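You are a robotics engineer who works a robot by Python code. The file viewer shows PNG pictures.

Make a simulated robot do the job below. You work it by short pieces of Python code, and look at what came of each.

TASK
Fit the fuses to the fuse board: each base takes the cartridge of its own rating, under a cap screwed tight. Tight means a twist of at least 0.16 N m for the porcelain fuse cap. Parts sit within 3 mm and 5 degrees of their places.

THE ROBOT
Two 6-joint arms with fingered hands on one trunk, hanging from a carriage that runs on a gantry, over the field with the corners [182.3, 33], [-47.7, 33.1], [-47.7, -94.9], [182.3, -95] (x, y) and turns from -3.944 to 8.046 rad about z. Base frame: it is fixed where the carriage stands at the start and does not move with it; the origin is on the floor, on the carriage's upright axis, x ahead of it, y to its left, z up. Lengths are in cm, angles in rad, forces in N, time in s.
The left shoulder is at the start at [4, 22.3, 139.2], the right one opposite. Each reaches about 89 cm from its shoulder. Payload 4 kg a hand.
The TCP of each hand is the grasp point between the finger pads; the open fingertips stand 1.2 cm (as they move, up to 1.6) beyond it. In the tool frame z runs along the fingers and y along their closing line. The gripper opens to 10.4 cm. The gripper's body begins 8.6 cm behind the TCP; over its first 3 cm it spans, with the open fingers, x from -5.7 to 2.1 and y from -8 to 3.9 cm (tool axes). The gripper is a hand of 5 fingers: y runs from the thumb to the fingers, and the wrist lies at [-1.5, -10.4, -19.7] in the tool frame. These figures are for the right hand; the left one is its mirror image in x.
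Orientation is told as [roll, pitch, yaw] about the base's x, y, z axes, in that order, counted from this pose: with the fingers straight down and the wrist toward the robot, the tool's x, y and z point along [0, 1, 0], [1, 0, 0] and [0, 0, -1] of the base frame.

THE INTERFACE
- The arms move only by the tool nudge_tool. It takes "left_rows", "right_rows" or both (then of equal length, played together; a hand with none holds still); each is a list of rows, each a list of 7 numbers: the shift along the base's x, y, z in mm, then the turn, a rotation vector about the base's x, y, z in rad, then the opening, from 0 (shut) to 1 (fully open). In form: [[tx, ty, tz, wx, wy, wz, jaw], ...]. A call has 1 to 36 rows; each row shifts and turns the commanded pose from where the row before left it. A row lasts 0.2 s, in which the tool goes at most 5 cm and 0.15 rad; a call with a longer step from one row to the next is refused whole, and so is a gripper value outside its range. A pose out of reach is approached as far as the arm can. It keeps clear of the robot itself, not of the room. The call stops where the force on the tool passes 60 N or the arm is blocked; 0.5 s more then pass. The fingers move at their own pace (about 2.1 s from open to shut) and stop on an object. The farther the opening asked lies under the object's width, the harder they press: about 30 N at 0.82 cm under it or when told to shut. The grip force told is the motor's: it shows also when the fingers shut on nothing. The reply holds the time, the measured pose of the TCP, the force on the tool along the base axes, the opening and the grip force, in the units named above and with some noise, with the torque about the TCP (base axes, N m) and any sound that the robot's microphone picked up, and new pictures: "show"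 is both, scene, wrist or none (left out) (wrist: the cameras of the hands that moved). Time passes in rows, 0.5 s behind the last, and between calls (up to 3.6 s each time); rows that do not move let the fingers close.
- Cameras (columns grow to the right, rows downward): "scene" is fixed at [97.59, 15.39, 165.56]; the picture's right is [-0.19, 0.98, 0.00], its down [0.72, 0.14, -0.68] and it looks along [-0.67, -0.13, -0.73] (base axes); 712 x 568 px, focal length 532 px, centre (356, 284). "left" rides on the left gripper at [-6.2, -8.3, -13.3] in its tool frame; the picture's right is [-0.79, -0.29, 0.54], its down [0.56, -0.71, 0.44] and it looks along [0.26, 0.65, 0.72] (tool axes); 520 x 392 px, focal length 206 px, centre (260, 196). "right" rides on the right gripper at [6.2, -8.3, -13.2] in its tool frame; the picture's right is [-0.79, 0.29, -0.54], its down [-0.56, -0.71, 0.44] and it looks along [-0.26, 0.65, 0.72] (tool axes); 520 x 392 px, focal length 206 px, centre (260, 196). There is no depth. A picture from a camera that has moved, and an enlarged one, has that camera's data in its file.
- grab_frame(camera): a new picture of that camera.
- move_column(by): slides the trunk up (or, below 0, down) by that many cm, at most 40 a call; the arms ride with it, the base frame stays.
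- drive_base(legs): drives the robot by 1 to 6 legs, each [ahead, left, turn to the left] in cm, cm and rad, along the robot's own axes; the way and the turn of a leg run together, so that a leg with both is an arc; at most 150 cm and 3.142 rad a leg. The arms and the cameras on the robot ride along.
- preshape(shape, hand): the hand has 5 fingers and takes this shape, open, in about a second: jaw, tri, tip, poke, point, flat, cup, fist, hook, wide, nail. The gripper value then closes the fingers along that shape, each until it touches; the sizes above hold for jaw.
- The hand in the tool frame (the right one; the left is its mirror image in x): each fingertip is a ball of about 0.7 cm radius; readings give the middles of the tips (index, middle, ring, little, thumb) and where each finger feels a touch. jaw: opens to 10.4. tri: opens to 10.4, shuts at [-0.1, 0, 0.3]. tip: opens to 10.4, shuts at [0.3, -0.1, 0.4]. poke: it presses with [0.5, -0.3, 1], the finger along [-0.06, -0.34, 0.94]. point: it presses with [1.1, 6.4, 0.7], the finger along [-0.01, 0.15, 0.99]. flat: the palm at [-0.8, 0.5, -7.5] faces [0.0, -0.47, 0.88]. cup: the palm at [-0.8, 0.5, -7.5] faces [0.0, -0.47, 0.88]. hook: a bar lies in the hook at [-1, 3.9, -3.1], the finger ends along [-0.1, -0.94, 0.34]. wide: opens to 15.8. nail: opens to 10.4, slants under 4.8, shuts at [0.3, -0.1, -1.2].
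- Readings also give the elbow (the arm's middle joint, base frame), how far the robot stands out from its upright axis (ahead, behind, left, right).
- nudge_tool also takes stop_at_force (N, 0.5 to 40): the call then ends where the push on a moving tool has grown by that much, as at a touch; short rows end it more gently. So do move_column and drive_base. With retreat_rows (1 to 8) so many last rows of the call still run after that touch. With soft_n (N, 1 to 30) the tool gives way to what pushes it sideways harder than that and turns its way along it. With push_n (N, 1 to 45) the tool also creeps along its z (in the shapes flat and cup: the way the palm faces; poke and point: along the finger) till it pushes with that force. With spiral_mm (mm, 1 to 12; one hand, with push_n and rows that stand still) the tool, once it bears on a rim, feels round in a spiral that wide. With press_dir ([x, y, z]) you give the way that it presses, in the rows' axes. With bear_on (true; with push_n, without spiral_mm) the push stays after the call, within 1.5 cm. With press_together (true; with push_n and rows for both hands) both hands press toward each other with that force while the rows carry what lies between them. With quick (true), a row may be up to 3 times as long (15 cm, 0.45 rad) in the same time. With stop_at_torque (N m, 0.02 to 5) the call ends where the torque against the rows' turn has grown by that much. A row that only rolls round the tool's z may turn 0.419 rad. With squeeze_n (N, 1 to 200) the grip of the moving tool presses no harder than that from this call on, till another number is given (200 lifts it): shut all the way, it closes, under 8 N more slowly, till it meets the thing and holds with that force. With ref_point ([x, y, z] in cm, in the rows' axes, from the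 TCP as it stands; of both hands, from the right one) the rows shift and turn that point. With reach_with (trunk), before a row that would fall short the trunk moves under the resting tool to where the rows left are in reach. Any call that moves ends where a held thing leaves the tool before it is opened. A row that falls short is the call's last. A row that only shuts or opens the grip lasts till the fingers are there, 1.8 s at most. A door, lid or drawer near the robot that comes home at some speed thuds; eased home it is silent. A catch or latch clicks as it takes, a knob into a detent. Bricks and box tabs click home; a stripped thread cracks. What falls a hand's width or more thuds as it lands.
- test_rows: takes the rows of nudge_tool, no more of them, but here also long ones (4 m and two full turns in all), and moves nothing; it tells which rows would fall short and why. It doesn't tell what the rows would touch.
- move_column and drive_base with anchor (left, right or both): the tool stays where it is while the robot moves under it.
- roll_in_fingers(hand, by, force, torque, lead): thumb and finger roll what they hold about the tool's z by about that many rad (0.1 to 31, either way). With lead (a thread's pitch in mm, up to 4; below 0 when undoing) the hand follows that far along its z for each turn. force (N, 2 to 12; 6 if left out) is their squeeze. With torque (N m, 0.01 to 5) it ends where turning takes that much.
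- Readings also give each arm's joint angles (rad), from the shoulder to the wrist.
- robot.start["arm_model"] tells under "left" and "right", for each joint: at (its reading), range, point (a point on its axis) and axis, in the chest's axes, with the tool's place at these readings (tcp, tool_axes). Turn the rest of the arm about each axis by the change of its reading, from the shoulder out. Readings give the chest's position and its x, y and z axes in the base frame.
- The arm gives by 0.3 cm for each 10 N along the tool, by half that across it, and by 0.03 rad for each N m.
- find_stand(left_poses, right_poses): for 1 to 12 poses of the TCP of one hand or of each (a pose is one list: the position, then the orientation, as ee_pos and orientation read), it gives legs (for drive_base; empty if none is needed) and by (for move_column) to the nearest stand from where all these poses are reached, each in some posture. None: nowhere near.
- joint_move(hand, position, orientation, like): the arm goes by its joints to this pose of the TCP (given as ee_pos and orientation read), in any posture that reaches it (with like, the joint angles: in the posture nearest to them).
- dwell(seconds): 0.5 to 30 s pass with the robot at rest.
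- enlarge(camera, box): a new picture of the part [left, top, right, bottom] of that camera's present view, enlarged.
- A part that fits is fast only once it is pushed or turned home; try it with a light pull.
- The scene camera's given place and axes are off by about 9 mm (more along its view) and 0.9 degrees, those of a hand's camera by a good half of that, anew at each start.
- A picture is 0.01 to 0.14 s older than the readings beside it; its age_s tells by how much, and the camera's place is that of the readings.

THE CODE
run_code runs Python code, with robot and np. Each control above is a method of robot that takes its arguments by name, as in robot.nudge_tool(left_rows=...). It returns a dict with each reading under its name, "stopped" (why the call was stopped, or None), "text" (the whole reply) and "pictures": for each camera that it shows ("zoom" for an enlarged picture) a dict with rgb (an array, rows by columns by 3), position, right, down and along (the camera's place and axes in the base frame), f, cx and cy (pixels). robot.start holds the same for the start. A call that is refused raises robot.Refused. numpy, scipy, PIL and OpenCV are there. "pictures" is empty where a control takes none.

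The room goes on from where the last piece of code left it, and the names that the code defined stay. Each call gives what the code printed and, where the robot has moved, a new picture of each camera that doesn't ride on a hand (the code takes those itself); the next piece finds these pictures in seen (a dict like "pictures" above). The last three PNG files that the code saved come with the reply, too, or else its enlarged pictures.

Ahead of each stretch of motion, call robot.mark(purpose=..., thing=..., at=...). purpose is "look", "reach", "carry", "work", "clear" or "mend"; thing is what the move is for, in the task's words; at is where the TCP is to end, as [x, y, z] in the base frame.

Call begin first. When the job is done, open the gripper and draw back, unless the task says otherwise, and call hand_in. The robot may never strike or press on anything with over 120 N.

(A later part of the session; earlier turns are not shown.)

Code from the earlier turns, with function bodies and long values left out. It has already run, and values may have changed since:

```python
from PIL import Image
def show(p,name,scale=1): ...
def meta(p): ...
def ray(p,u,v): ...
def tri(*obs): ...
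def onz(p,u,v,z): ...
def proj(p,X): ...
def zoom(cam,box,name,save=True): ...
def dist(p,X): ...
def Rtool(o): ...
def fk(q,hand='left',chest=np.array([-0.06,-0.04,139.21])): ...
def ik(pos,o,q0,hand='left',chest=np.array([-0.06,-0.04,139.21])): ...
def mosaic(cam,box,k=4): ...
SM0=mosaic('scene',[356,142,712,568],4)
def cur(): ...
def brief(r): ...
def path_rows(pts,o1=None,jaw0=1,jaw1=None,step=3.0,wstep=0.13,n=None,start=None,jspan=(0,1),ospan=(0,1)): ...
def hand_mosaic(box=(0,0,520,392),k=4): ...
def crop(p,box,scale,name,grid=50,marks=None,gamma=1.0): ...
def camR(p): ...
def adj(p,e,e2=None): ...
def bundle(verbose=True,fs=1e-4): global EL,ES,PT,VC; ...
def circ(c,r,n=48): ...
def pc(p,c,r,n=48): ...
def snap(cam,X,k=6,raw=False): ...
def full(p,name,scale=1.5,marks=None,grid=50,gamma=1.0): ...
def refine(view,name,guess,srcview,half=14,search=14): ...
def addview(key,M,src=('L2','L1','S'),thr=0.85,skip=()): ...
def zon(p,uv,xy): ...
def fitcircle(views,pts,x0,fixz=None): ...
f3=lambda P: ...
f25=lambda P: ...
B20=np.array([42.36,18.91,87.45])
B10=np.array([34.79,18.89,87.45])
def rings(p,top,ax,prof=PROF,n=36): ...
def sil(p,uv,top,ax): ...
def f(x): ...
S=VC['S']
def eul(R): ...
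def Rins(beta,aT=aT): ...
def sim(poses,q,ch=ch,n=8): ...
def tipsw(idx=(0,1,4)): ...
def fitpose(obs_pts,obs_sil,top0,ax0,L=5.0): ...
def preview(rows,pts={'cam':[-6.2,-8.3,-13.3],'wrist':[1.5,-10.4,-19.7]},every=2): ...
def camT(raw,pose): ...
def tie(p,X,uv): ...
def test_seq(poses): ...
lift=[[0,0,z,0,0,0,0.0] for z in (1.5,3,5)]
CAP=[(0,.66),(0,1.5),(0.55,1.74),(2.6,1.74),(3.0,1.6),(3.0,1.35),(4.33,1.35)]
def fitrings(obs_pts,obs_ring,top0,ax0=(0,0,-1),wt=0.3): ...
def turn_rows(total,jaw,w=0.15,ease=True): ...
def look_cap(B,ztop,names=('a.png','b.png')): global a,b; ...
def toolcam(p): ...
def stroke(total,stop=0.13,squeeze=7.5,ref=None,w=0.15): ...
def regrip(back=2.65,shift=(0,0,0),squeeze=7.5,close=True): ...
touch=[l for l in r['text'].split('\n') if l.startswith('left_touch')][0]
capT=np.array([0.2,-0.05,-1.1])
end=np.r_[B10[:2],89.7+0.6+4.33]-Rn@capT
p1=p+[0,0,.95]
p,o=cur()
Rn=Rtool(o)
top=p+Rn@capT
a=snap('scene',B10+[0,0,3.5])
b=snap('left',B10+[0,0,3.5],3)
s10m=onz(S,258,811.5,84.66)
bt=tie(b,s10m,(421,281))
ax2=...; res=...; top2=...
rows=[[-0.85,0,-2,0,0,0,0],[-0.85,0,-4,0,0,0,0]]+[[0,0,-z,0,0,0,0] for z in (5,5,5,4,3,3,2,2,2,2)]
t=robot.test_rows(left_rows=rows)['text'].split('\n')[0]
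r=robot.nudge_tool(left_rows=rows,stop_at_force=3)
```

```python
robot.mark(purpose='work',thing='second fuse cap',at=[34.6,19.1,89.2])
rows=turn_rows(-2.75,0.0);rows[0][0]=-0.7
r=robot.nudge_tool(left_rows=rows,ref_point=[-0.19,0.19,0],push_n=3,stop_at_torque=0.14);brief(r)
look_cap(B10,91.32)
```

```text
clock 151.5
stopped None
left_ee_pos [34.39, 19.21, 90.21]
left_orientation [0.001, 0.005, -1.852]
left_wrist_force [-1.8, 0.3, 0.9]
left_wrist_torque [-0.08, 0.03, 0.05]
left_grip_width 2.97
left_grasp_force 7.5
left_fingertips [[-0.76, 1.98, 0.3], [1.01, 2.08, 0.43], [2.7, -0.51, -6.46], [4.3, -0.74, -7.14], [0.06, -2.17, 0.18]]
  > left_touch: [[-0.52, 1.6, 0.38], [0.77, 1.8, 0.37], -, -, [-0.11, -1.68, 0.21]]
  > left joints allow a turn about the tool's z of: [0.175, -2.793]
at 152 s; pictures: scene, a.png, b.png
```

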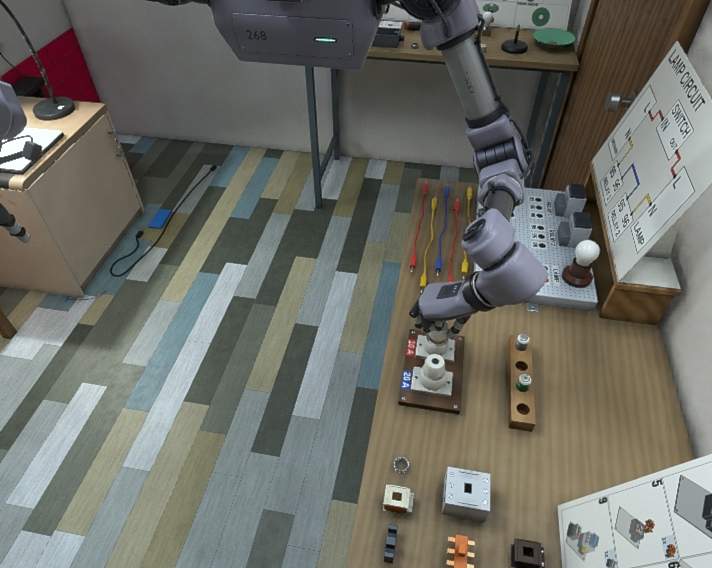

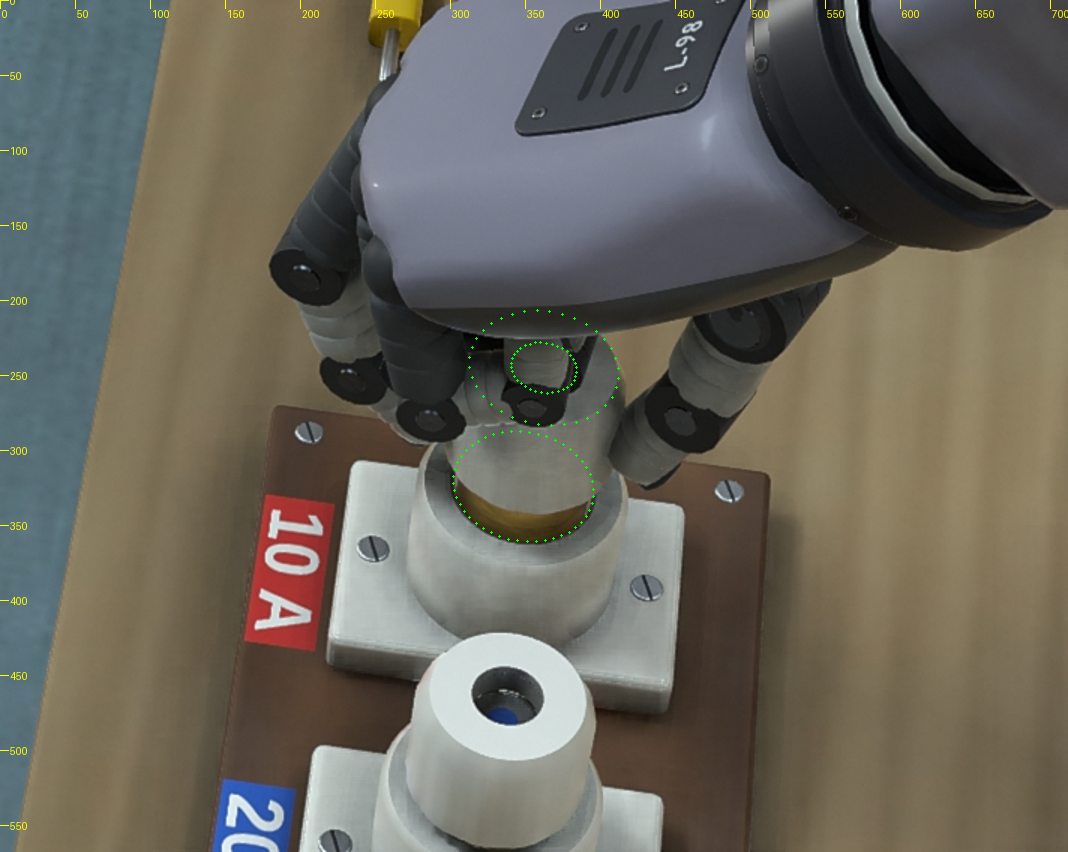

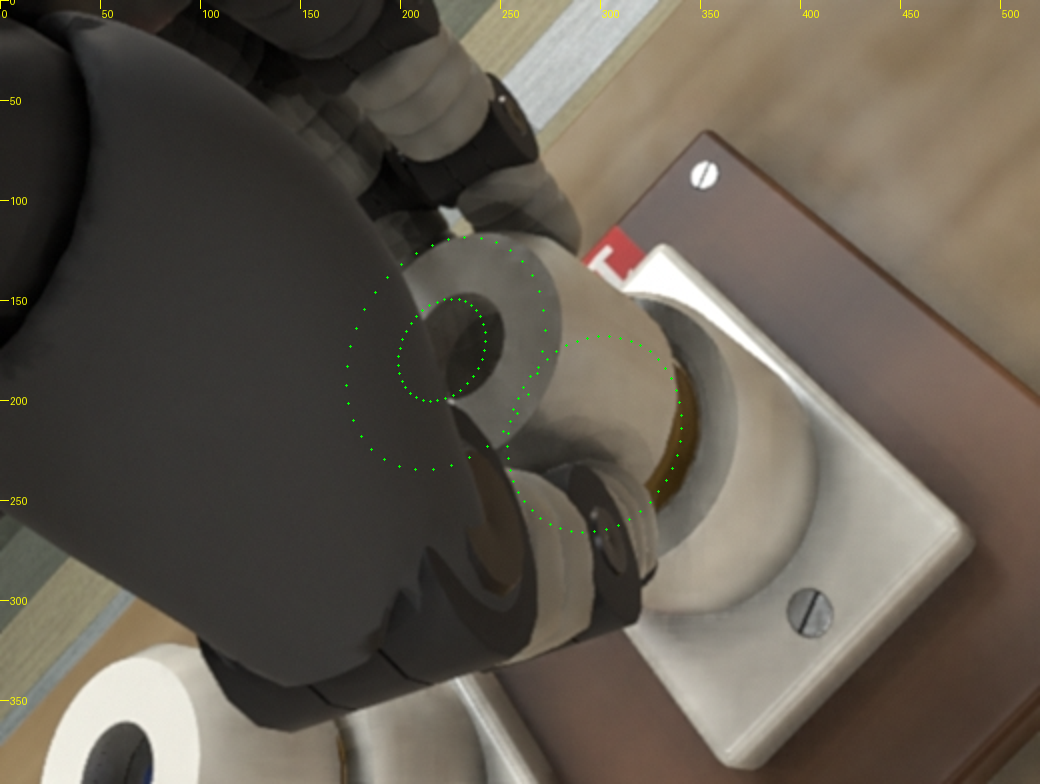

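```python
import io,contextlib
def quiet(f,*a_,**k):
    s=io.StringIO()
    with contextlib.redirect_stdout(s): r=f(*a_,**k)
    extra=[l for l in s.getvalue().split('\n') if l.startswith('  >') and not any(w in l for w in ('allow a turn','mean force','left_touch'))]
    print(r['clock'],r['stopped'],r['left_ee_pos'],r['left_orientation'],r['left_wrist_force'],r['left_wrist_torque'],r['left_grasp_force'],extra);return r
shift=(2.1,-1.0,0)
for i in range(2):
    r=quiet(regrip,2.75,shift=shift,squeeze=10)
    if r['stopped'] or r['left_grasp_force']<3: break
    r=quiet(stroke,-2.75)
    if r['stopped']: break
    F=np.array(r['left_wrist_force'][:2]);shift=(*(F*0.16 if np.linalg.norm(F)>2 else F*0),0)
look_cap(B10,91.0)
```

```text
156.8 None [34.6, 19.01, 90.16] [-0.001, -0.001, 0.897] [0.4, 0.1, 1.1] [0.01, -0.02, -0.01] 9.8 []
161.2 None [34.51, 19.03, 89.89] [-0.001, 0.002, -1.859] [-4.0, -0.6, -0.2] [-0.03, 0.01, 0.04] 9.0 []
166.3 None [34.54, 19.07, 89.86] [0.001, 0.005, 0.893] [-0.5, -0.7, 0.2] [0.01, 0.02, -0.01] 10.3 []
170.7 None [34.54, 19.06, 89.82] [0.003, 0.004, -1.854] [-0.5, -0.2, 1.4] [-0.03, 0.04, 0.06] 9.6 []
at 171 s; pictures: scene, a.png, b.png
```

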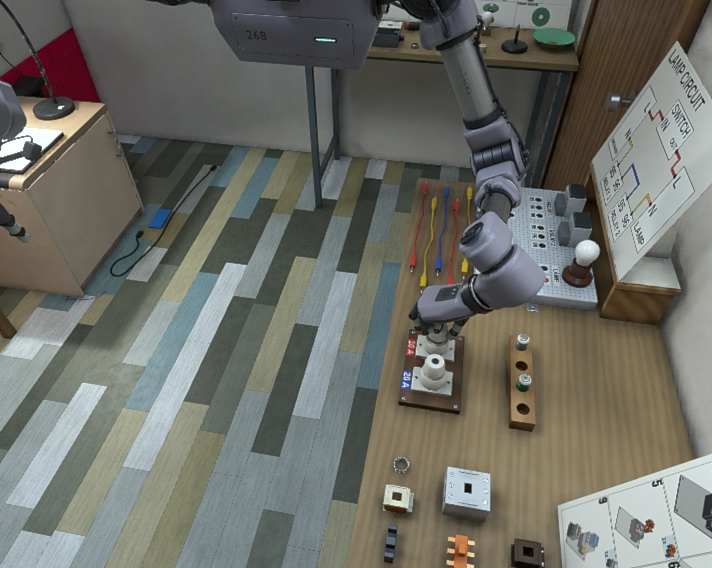

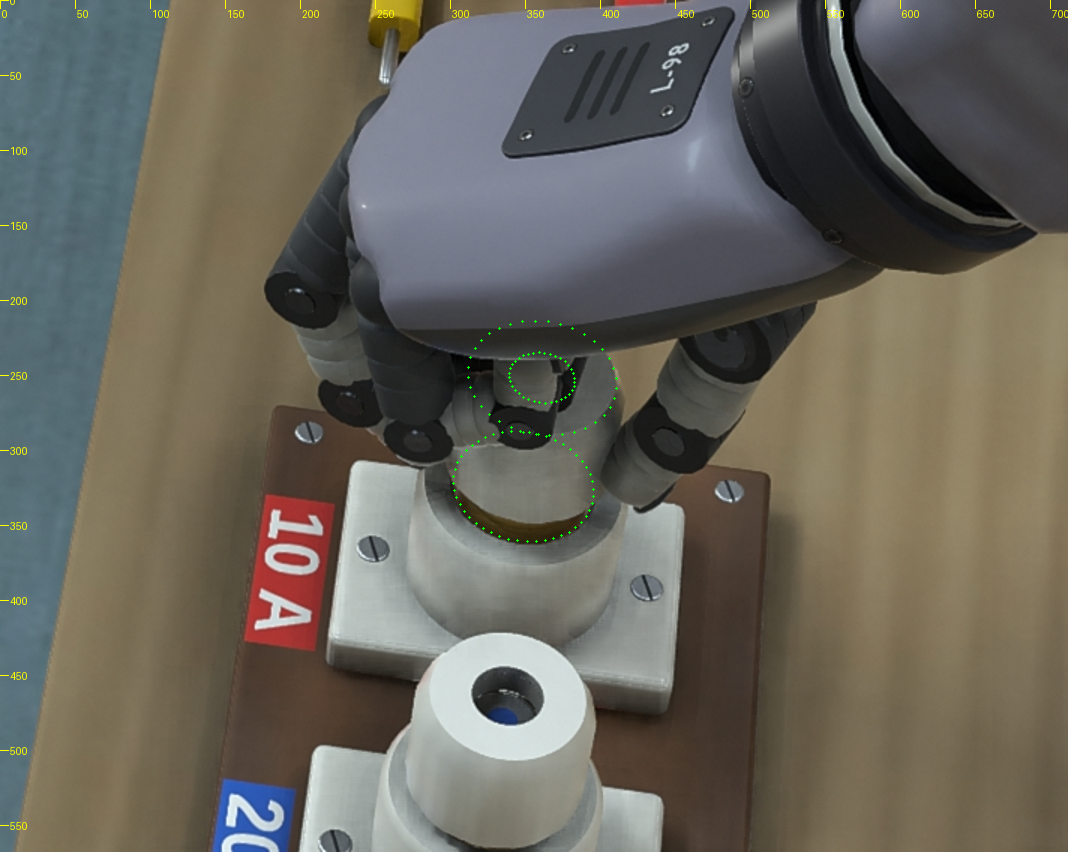

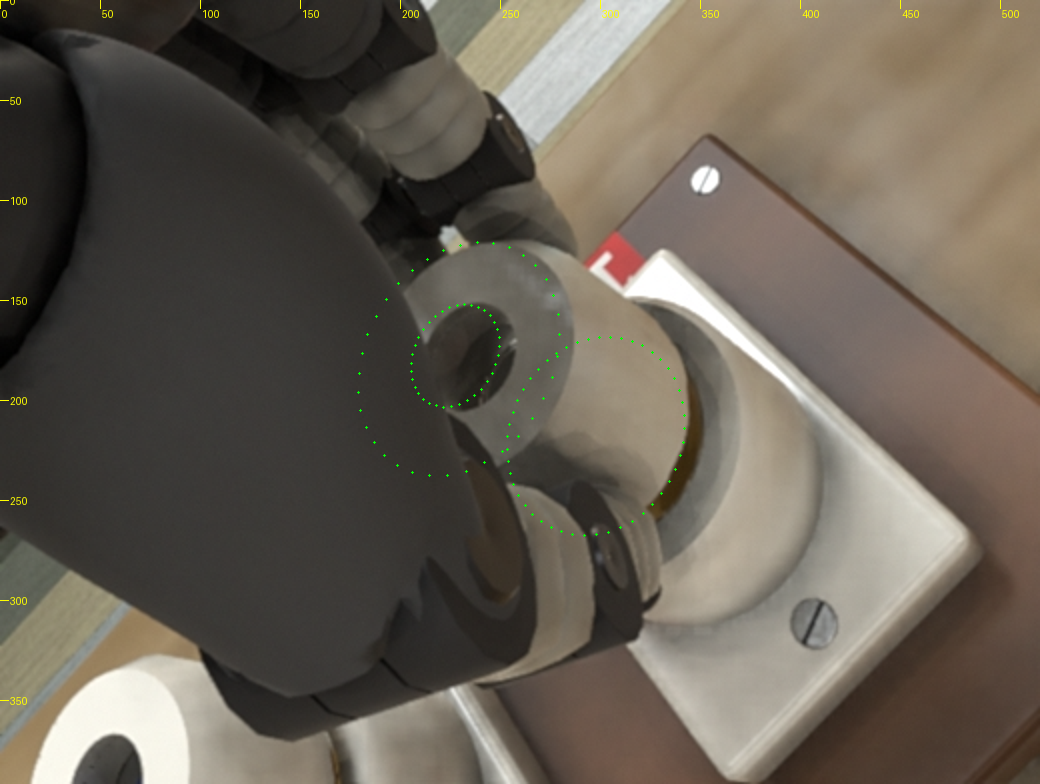

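```python
shift=(0,0,0)
for i in range(3):
    r=quiet(regrip,2.75,shift=shift,squeeze=10)
    if r['stopped'] or r['left_grasp_force']<3: break
    r=quiet(stroke,-2.75)
    if r['stopped']: break
    F=np.array(r['left_wrist_force'][:2]);shift=(*(F*0.16 if np.linalg.norm(F)>2.5 else F*0),0)
look_cap(B10,90.53)
```

```text
176.1 None [34.55, 19.04, 89.67] [0.004, 0.006, 0.896] [-0.5, 0.2, 0.1] [0.0, 0.01, 0.03] 10.3 []
180.5 None [34.41, 19.1, 89.53] [0.004, 0.002, -1.854] [-2.8, 1.5, -0.4] [-0.03, 0.0, 0.03] 9.9 []
185.6 None [34.53, 19.15, 89.57] [-0.005, 0.0, 0.893] [1.0, -0.6, -1.8] [-0.03, 0.02, -0.01] 10.1 []
190.1 None [34.58, 19.02, 89.45] [0.002, -0.002, -1.848] [-0.1, -1.0, -0.5] [-0.04, 0.0, 0.02] 10.5 []
195.3 None [34.57, 19.13, 89.37] [-0.002, 0.001, 0.896] [1.6, 1.2, 0.3] [0.0, -0.02, -0.02] 9.9 []
199.7 None [34.61, 19.07, 89.28] [0.003, 0.002, -1.857] [0.6, -3.2, 3.1] [-0.08, -0.01, 0.04] 10.2 []
at 200 s; pictures: scene, a.png, b.png
```

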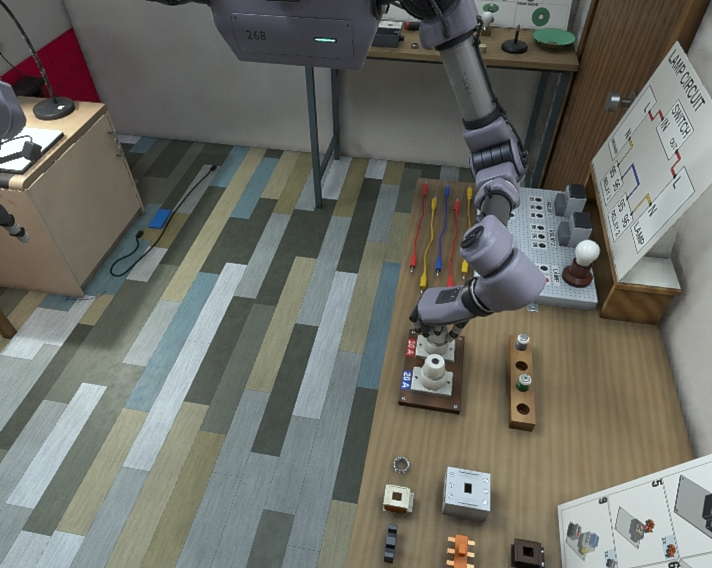

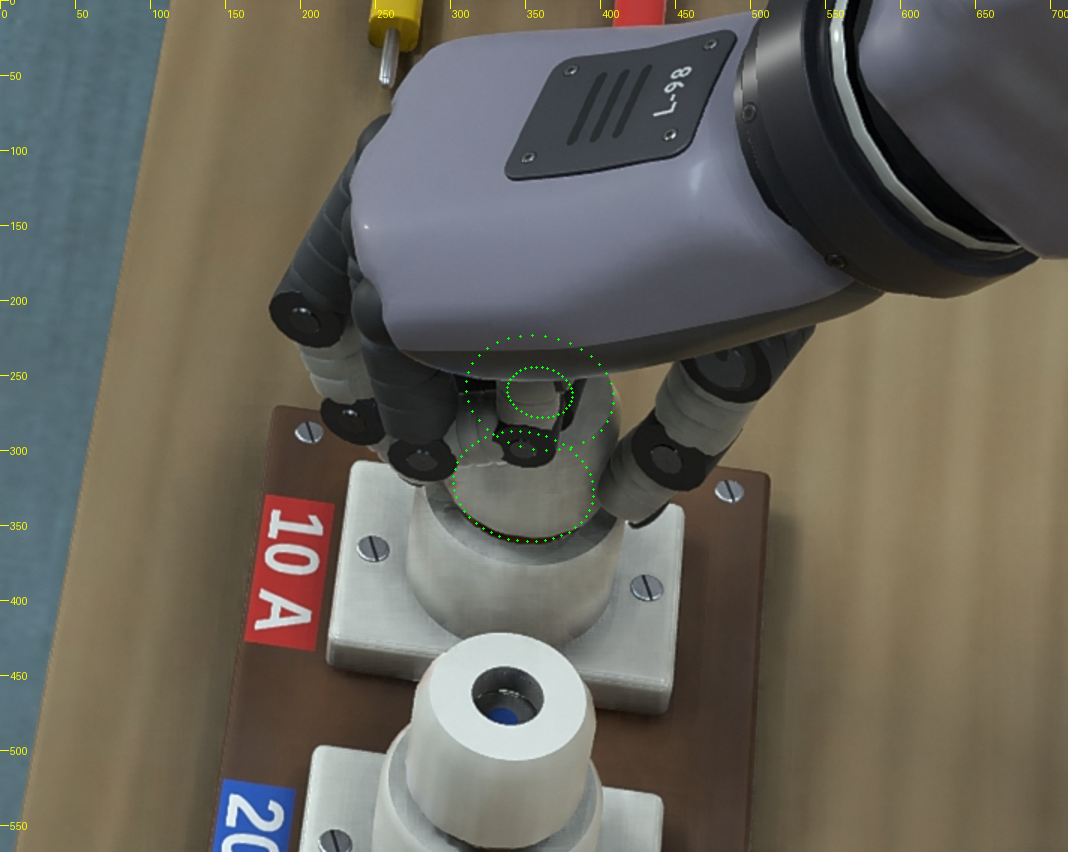

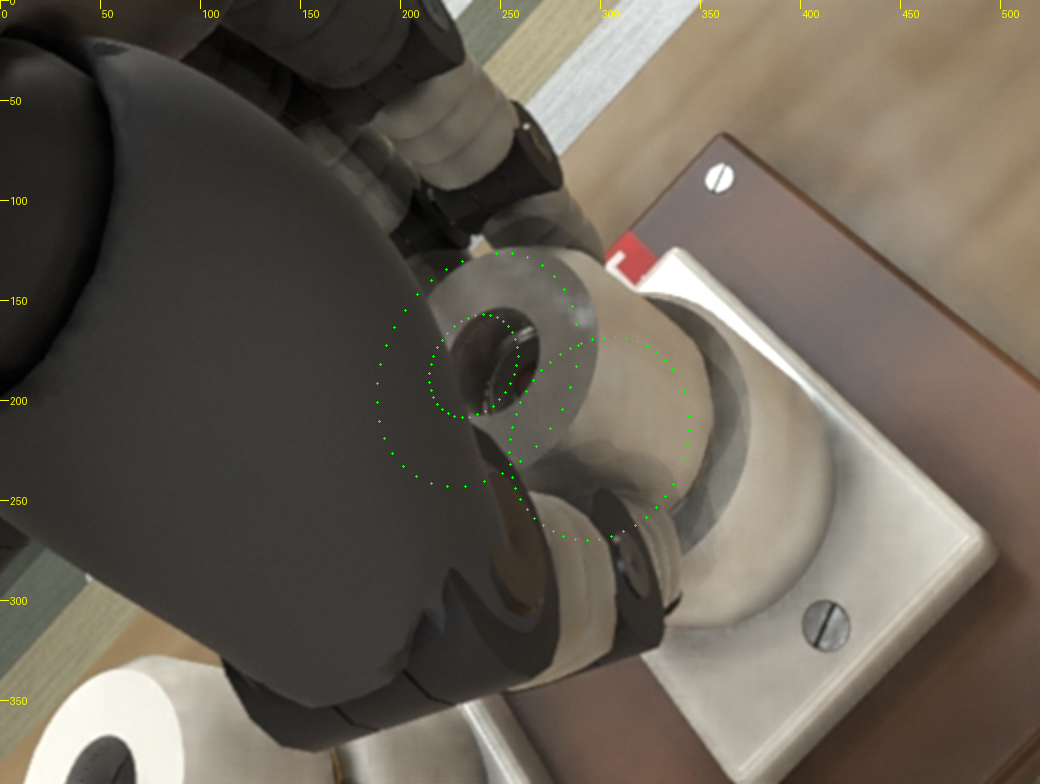

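```python
r=quiet(regrip,2.75,shift=(0,-0.4,0),squeeze=12)
assert r['stopped'] is None and r['left_grasp_force']>5
ws=[0.07]+[0.14]*10+[0.11,0.08]+[0.05]*21
rows=[[0,0,-w/(2*np.pi)*3.6 if i<17 else 0,0,0,-w,0.0] for i,w in enumerate(ws)];print(sum(ws),len(rows))
r=robot.nudge_tool(left_rows=rows,stop_at_torque=0.23);brief(r)
look_cap(B10,90.42)
```

```text
205.3 None [34.51, 19.13, 89.42] [0.0, 0.001, 0.898] [0.7, -0.1, 0.1] [-0.02, -0.01, 0.0] 9.2 []
2.7100000000000004 34
clock 213.3
stopped stopped in row 32 (left hand): the torque grew by the amount asked; the commanded pose is now the measured one
left_ee_pos [34.59, 19.01, 89.23]
left_orientation [0.003, 0.003, -1.631]
left_wrist_force [-0.2, -1.7, 0.8]
left_wrist_torque [-0.03, -0.03, 0.17]
left_grip_width 2.67
left_grasp_force 12.2
left_fingertips [[-0.68, 2.03, 0.38], [0.96, 1.88, 0.34], [2.77, -0.45, -6.6], [4.33, -0.69, -6.93], [0.02, -2.21, 0.23]]
  > left_touch: [[-0.5, 1.6, 0.45], [0.86, 1.58, 0.3], -, -, [-0.02, -1.66, 0.26]]
  > left joints allow a turn about the tool's z of: [0.349, -2.618]
  > stopped in row 32 (left hand): the torque grew by the amount asked; the commanded pose is now the measured one
at 213 s; pictures: scene, a.png, b.png
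```

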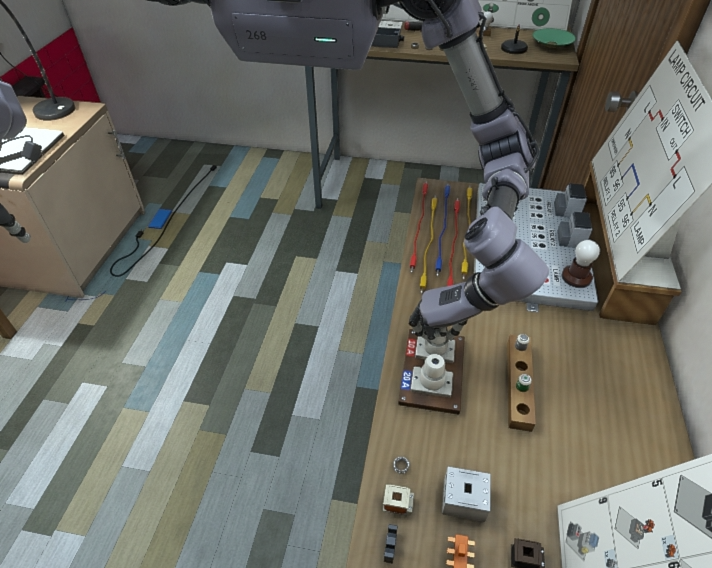

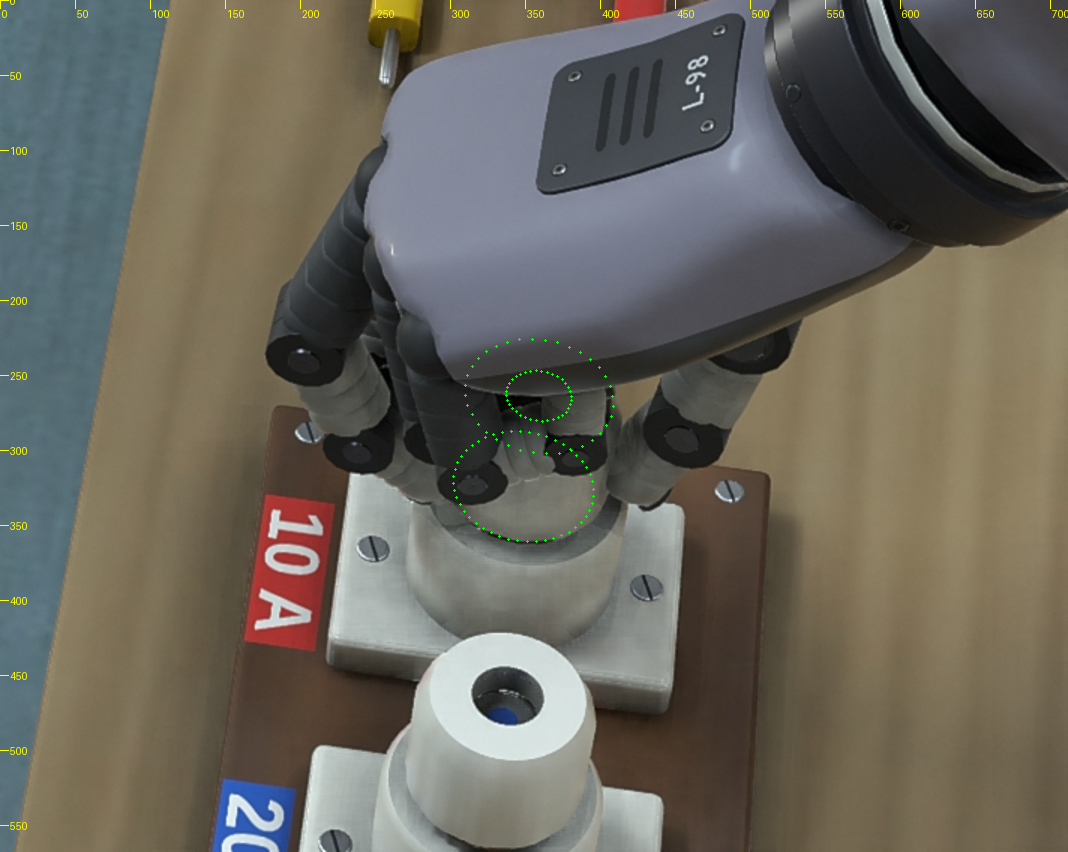

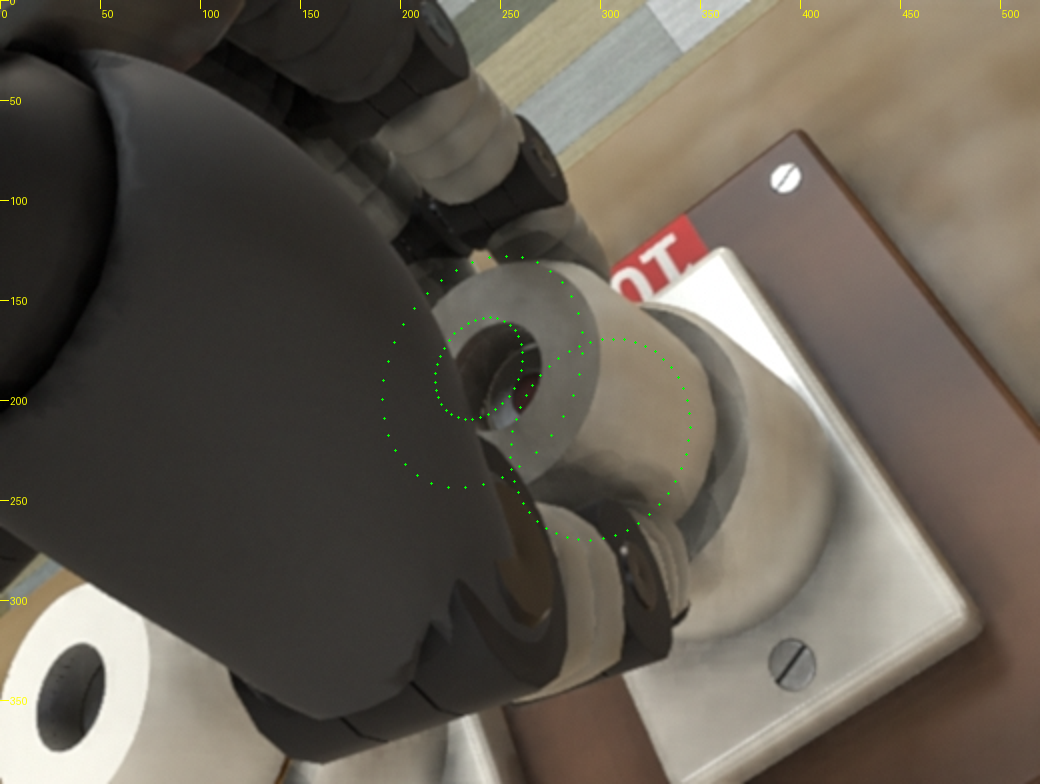

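```python
rows=[[0,0,0,0,0,-0.028,0.0]]*4
r=robot.nudge_tool(left_rows=rows,stop_at_torque=0.13);brief(r)
```

```text
clock 214.8
stopped None
left_ee_pos [34.6, 19.0, 89.26]
left_orientation [0.006, 0.001, -1.738]
left_wrist_force [0.0, -1.2, 0.2]
left_wrist_torque [0.0, 0.0, 0.3]
left_grip_width 2.67
left_grasp_force 12.2
left_fingertips [[-0.68, 2.03, 0.38], [0.96, 1.88, 0.34], [2.77, -0.45, -6.6], [4.33, -0.69, -6.93], [0.02, -2.21, 0.23]]
  > left_touch: [[-0.41, 1.56, 0.43], [0.76, 1.48, 0.3], -, -, [0.0, -1.68, 0.27]]
  > left joints allow a turn about the tool's z of: [0.175, -2.793]
at 215 s; pictures: scene
```

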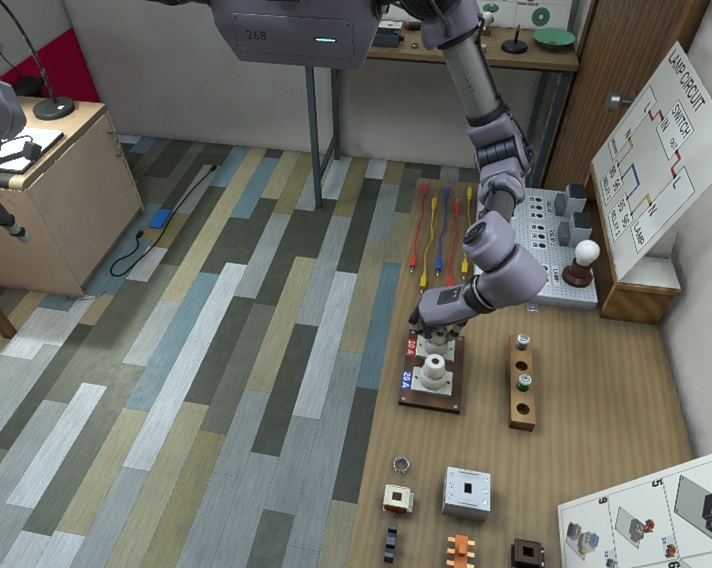

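```python
p,o=cur();endp=np.array([38,27,101.])
robot.mark(purpose='clear',thing='second fuse cap',at=endp.tolist())
rows=[[0,0,0,0,0,0,0.5]]+path_rows([p+[0,0,8],endp],o1=[0,0,-0.9],jaw0=0.5,jaw1=1.0,step=2.2,jspan=(0.3,1))
t=robot.test_rows(left_rows=rows)['text'].split('\n')[0];print(len(rows),t);assert t.startswith('every')
r=robot.nudge_tool(left_rows=rows,squeeze_n=200);brief(r)
c=snap('scene',np.r_[(B20[:2]+B10[:2])/2,88]);full(c,'a.png',marks=rings(c,np.r_[B20[:2],90.42],[0,0,-1],CAP[:2])+rings(c,np.r_[B10[:2],90.42],[0,0,-1],CAP[:2]))
SM9=mosaic('scene',[356,142,712,568],4)
both=np.hstack([SM0['rgb'][:,50:1050],SM9['rgb'][:,50:1050]]);Image.fromarray(both).resize((1200,1022),Image.LANCZOS).save('b.png')
show(robot.grab_frame(camera='left')['pictures']['left'],'c.png',2)
```

```text
11 every row is in reach
clock 218.5
stopped None
left_ee_pos [37.89, 27.09, 100.85]
left_orientation [-0.003, -0.002, -0.911]
left_wrist_force [0.0, -0.1, -0.5]
left_wrist_torque [0.0, 0.02, -0.04]
left_grip_width 9.69
left_grasp_force 0.1
left_fingertips [[-1.06, 5.52, 0.35], [0.99, 5.54, 0.4], [2.62, -0.77, -5.44], [4.19, -0.84, -6.16], [0.01, -5.67, 0.14]]
  > left joints allow a turn about the tool's z of: [1.047, 0.0]
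at 222 s; pictures: scene, a.png, b.png, c.png
```

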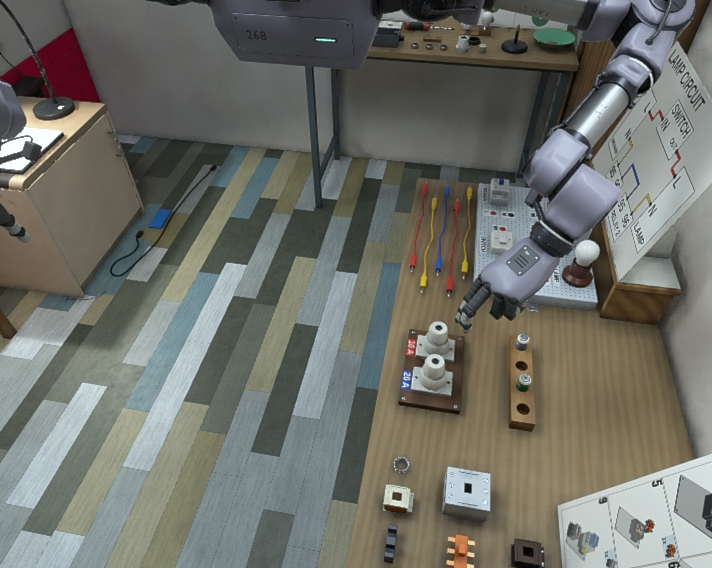

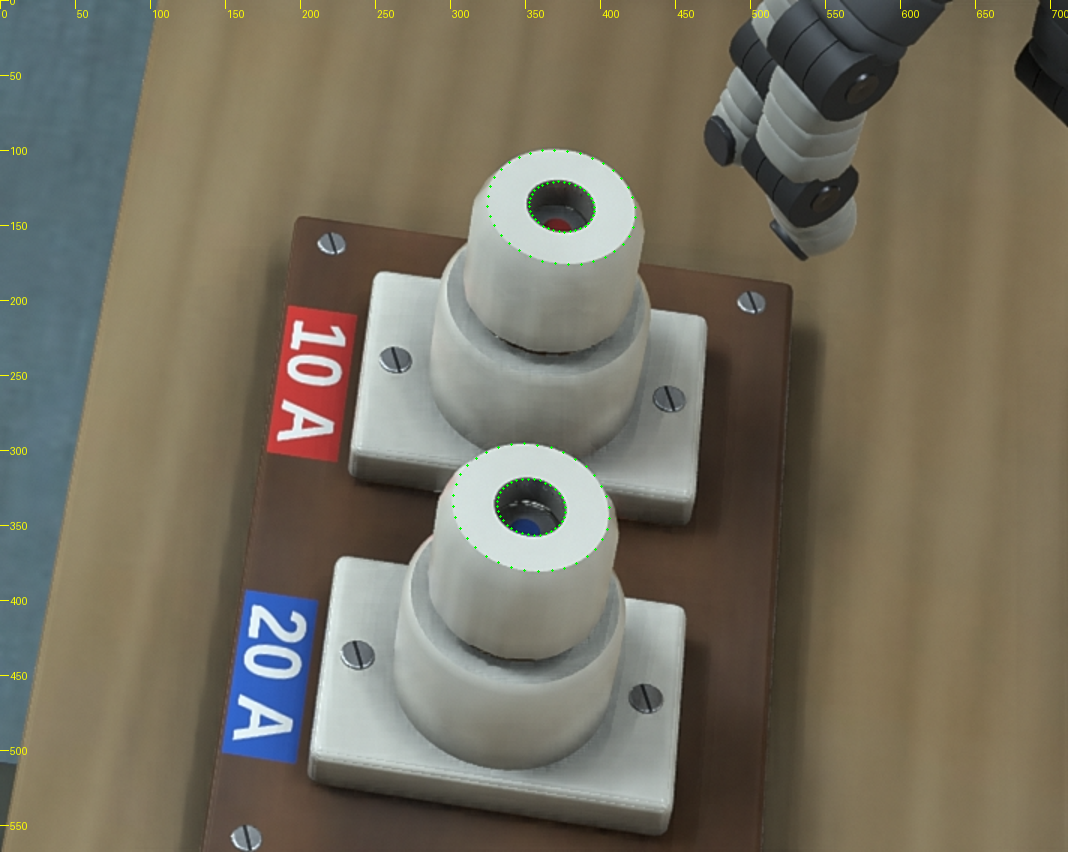

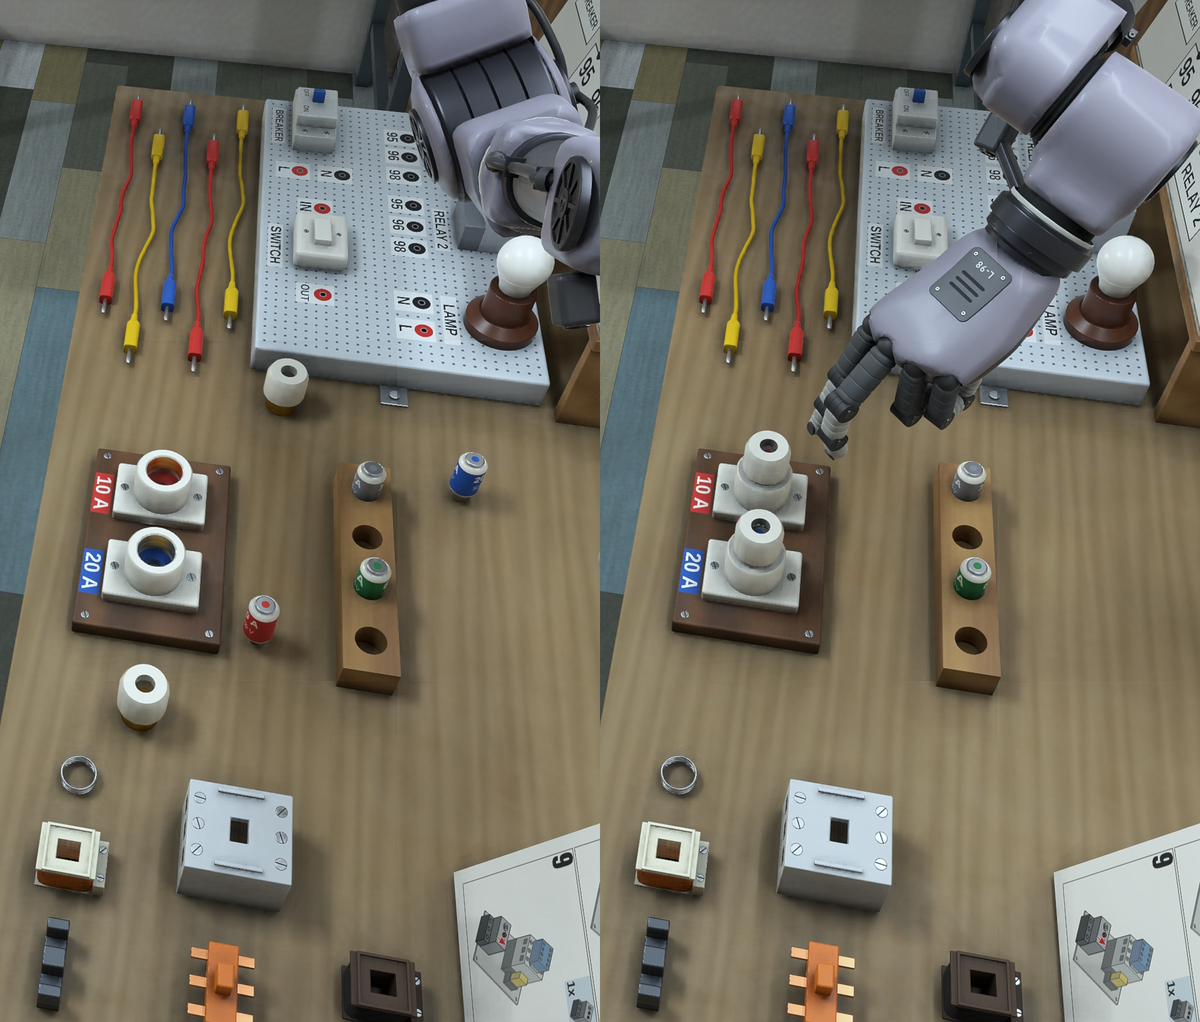

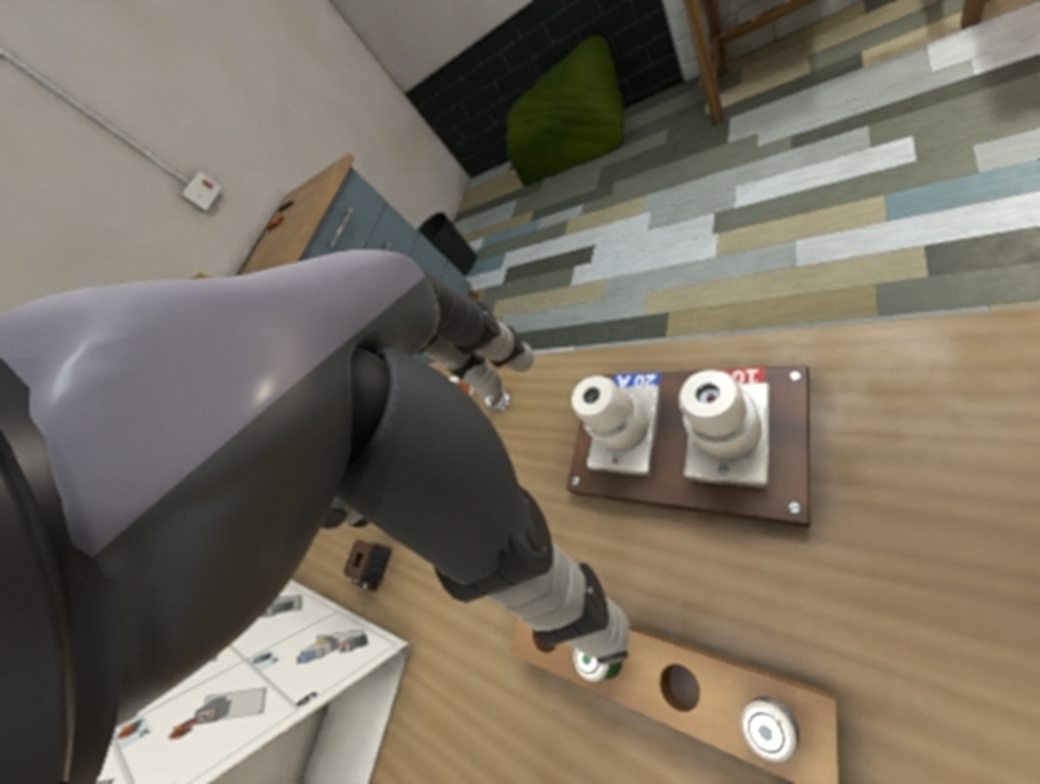

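Request:
hand_in()

```text
Handed in.
```

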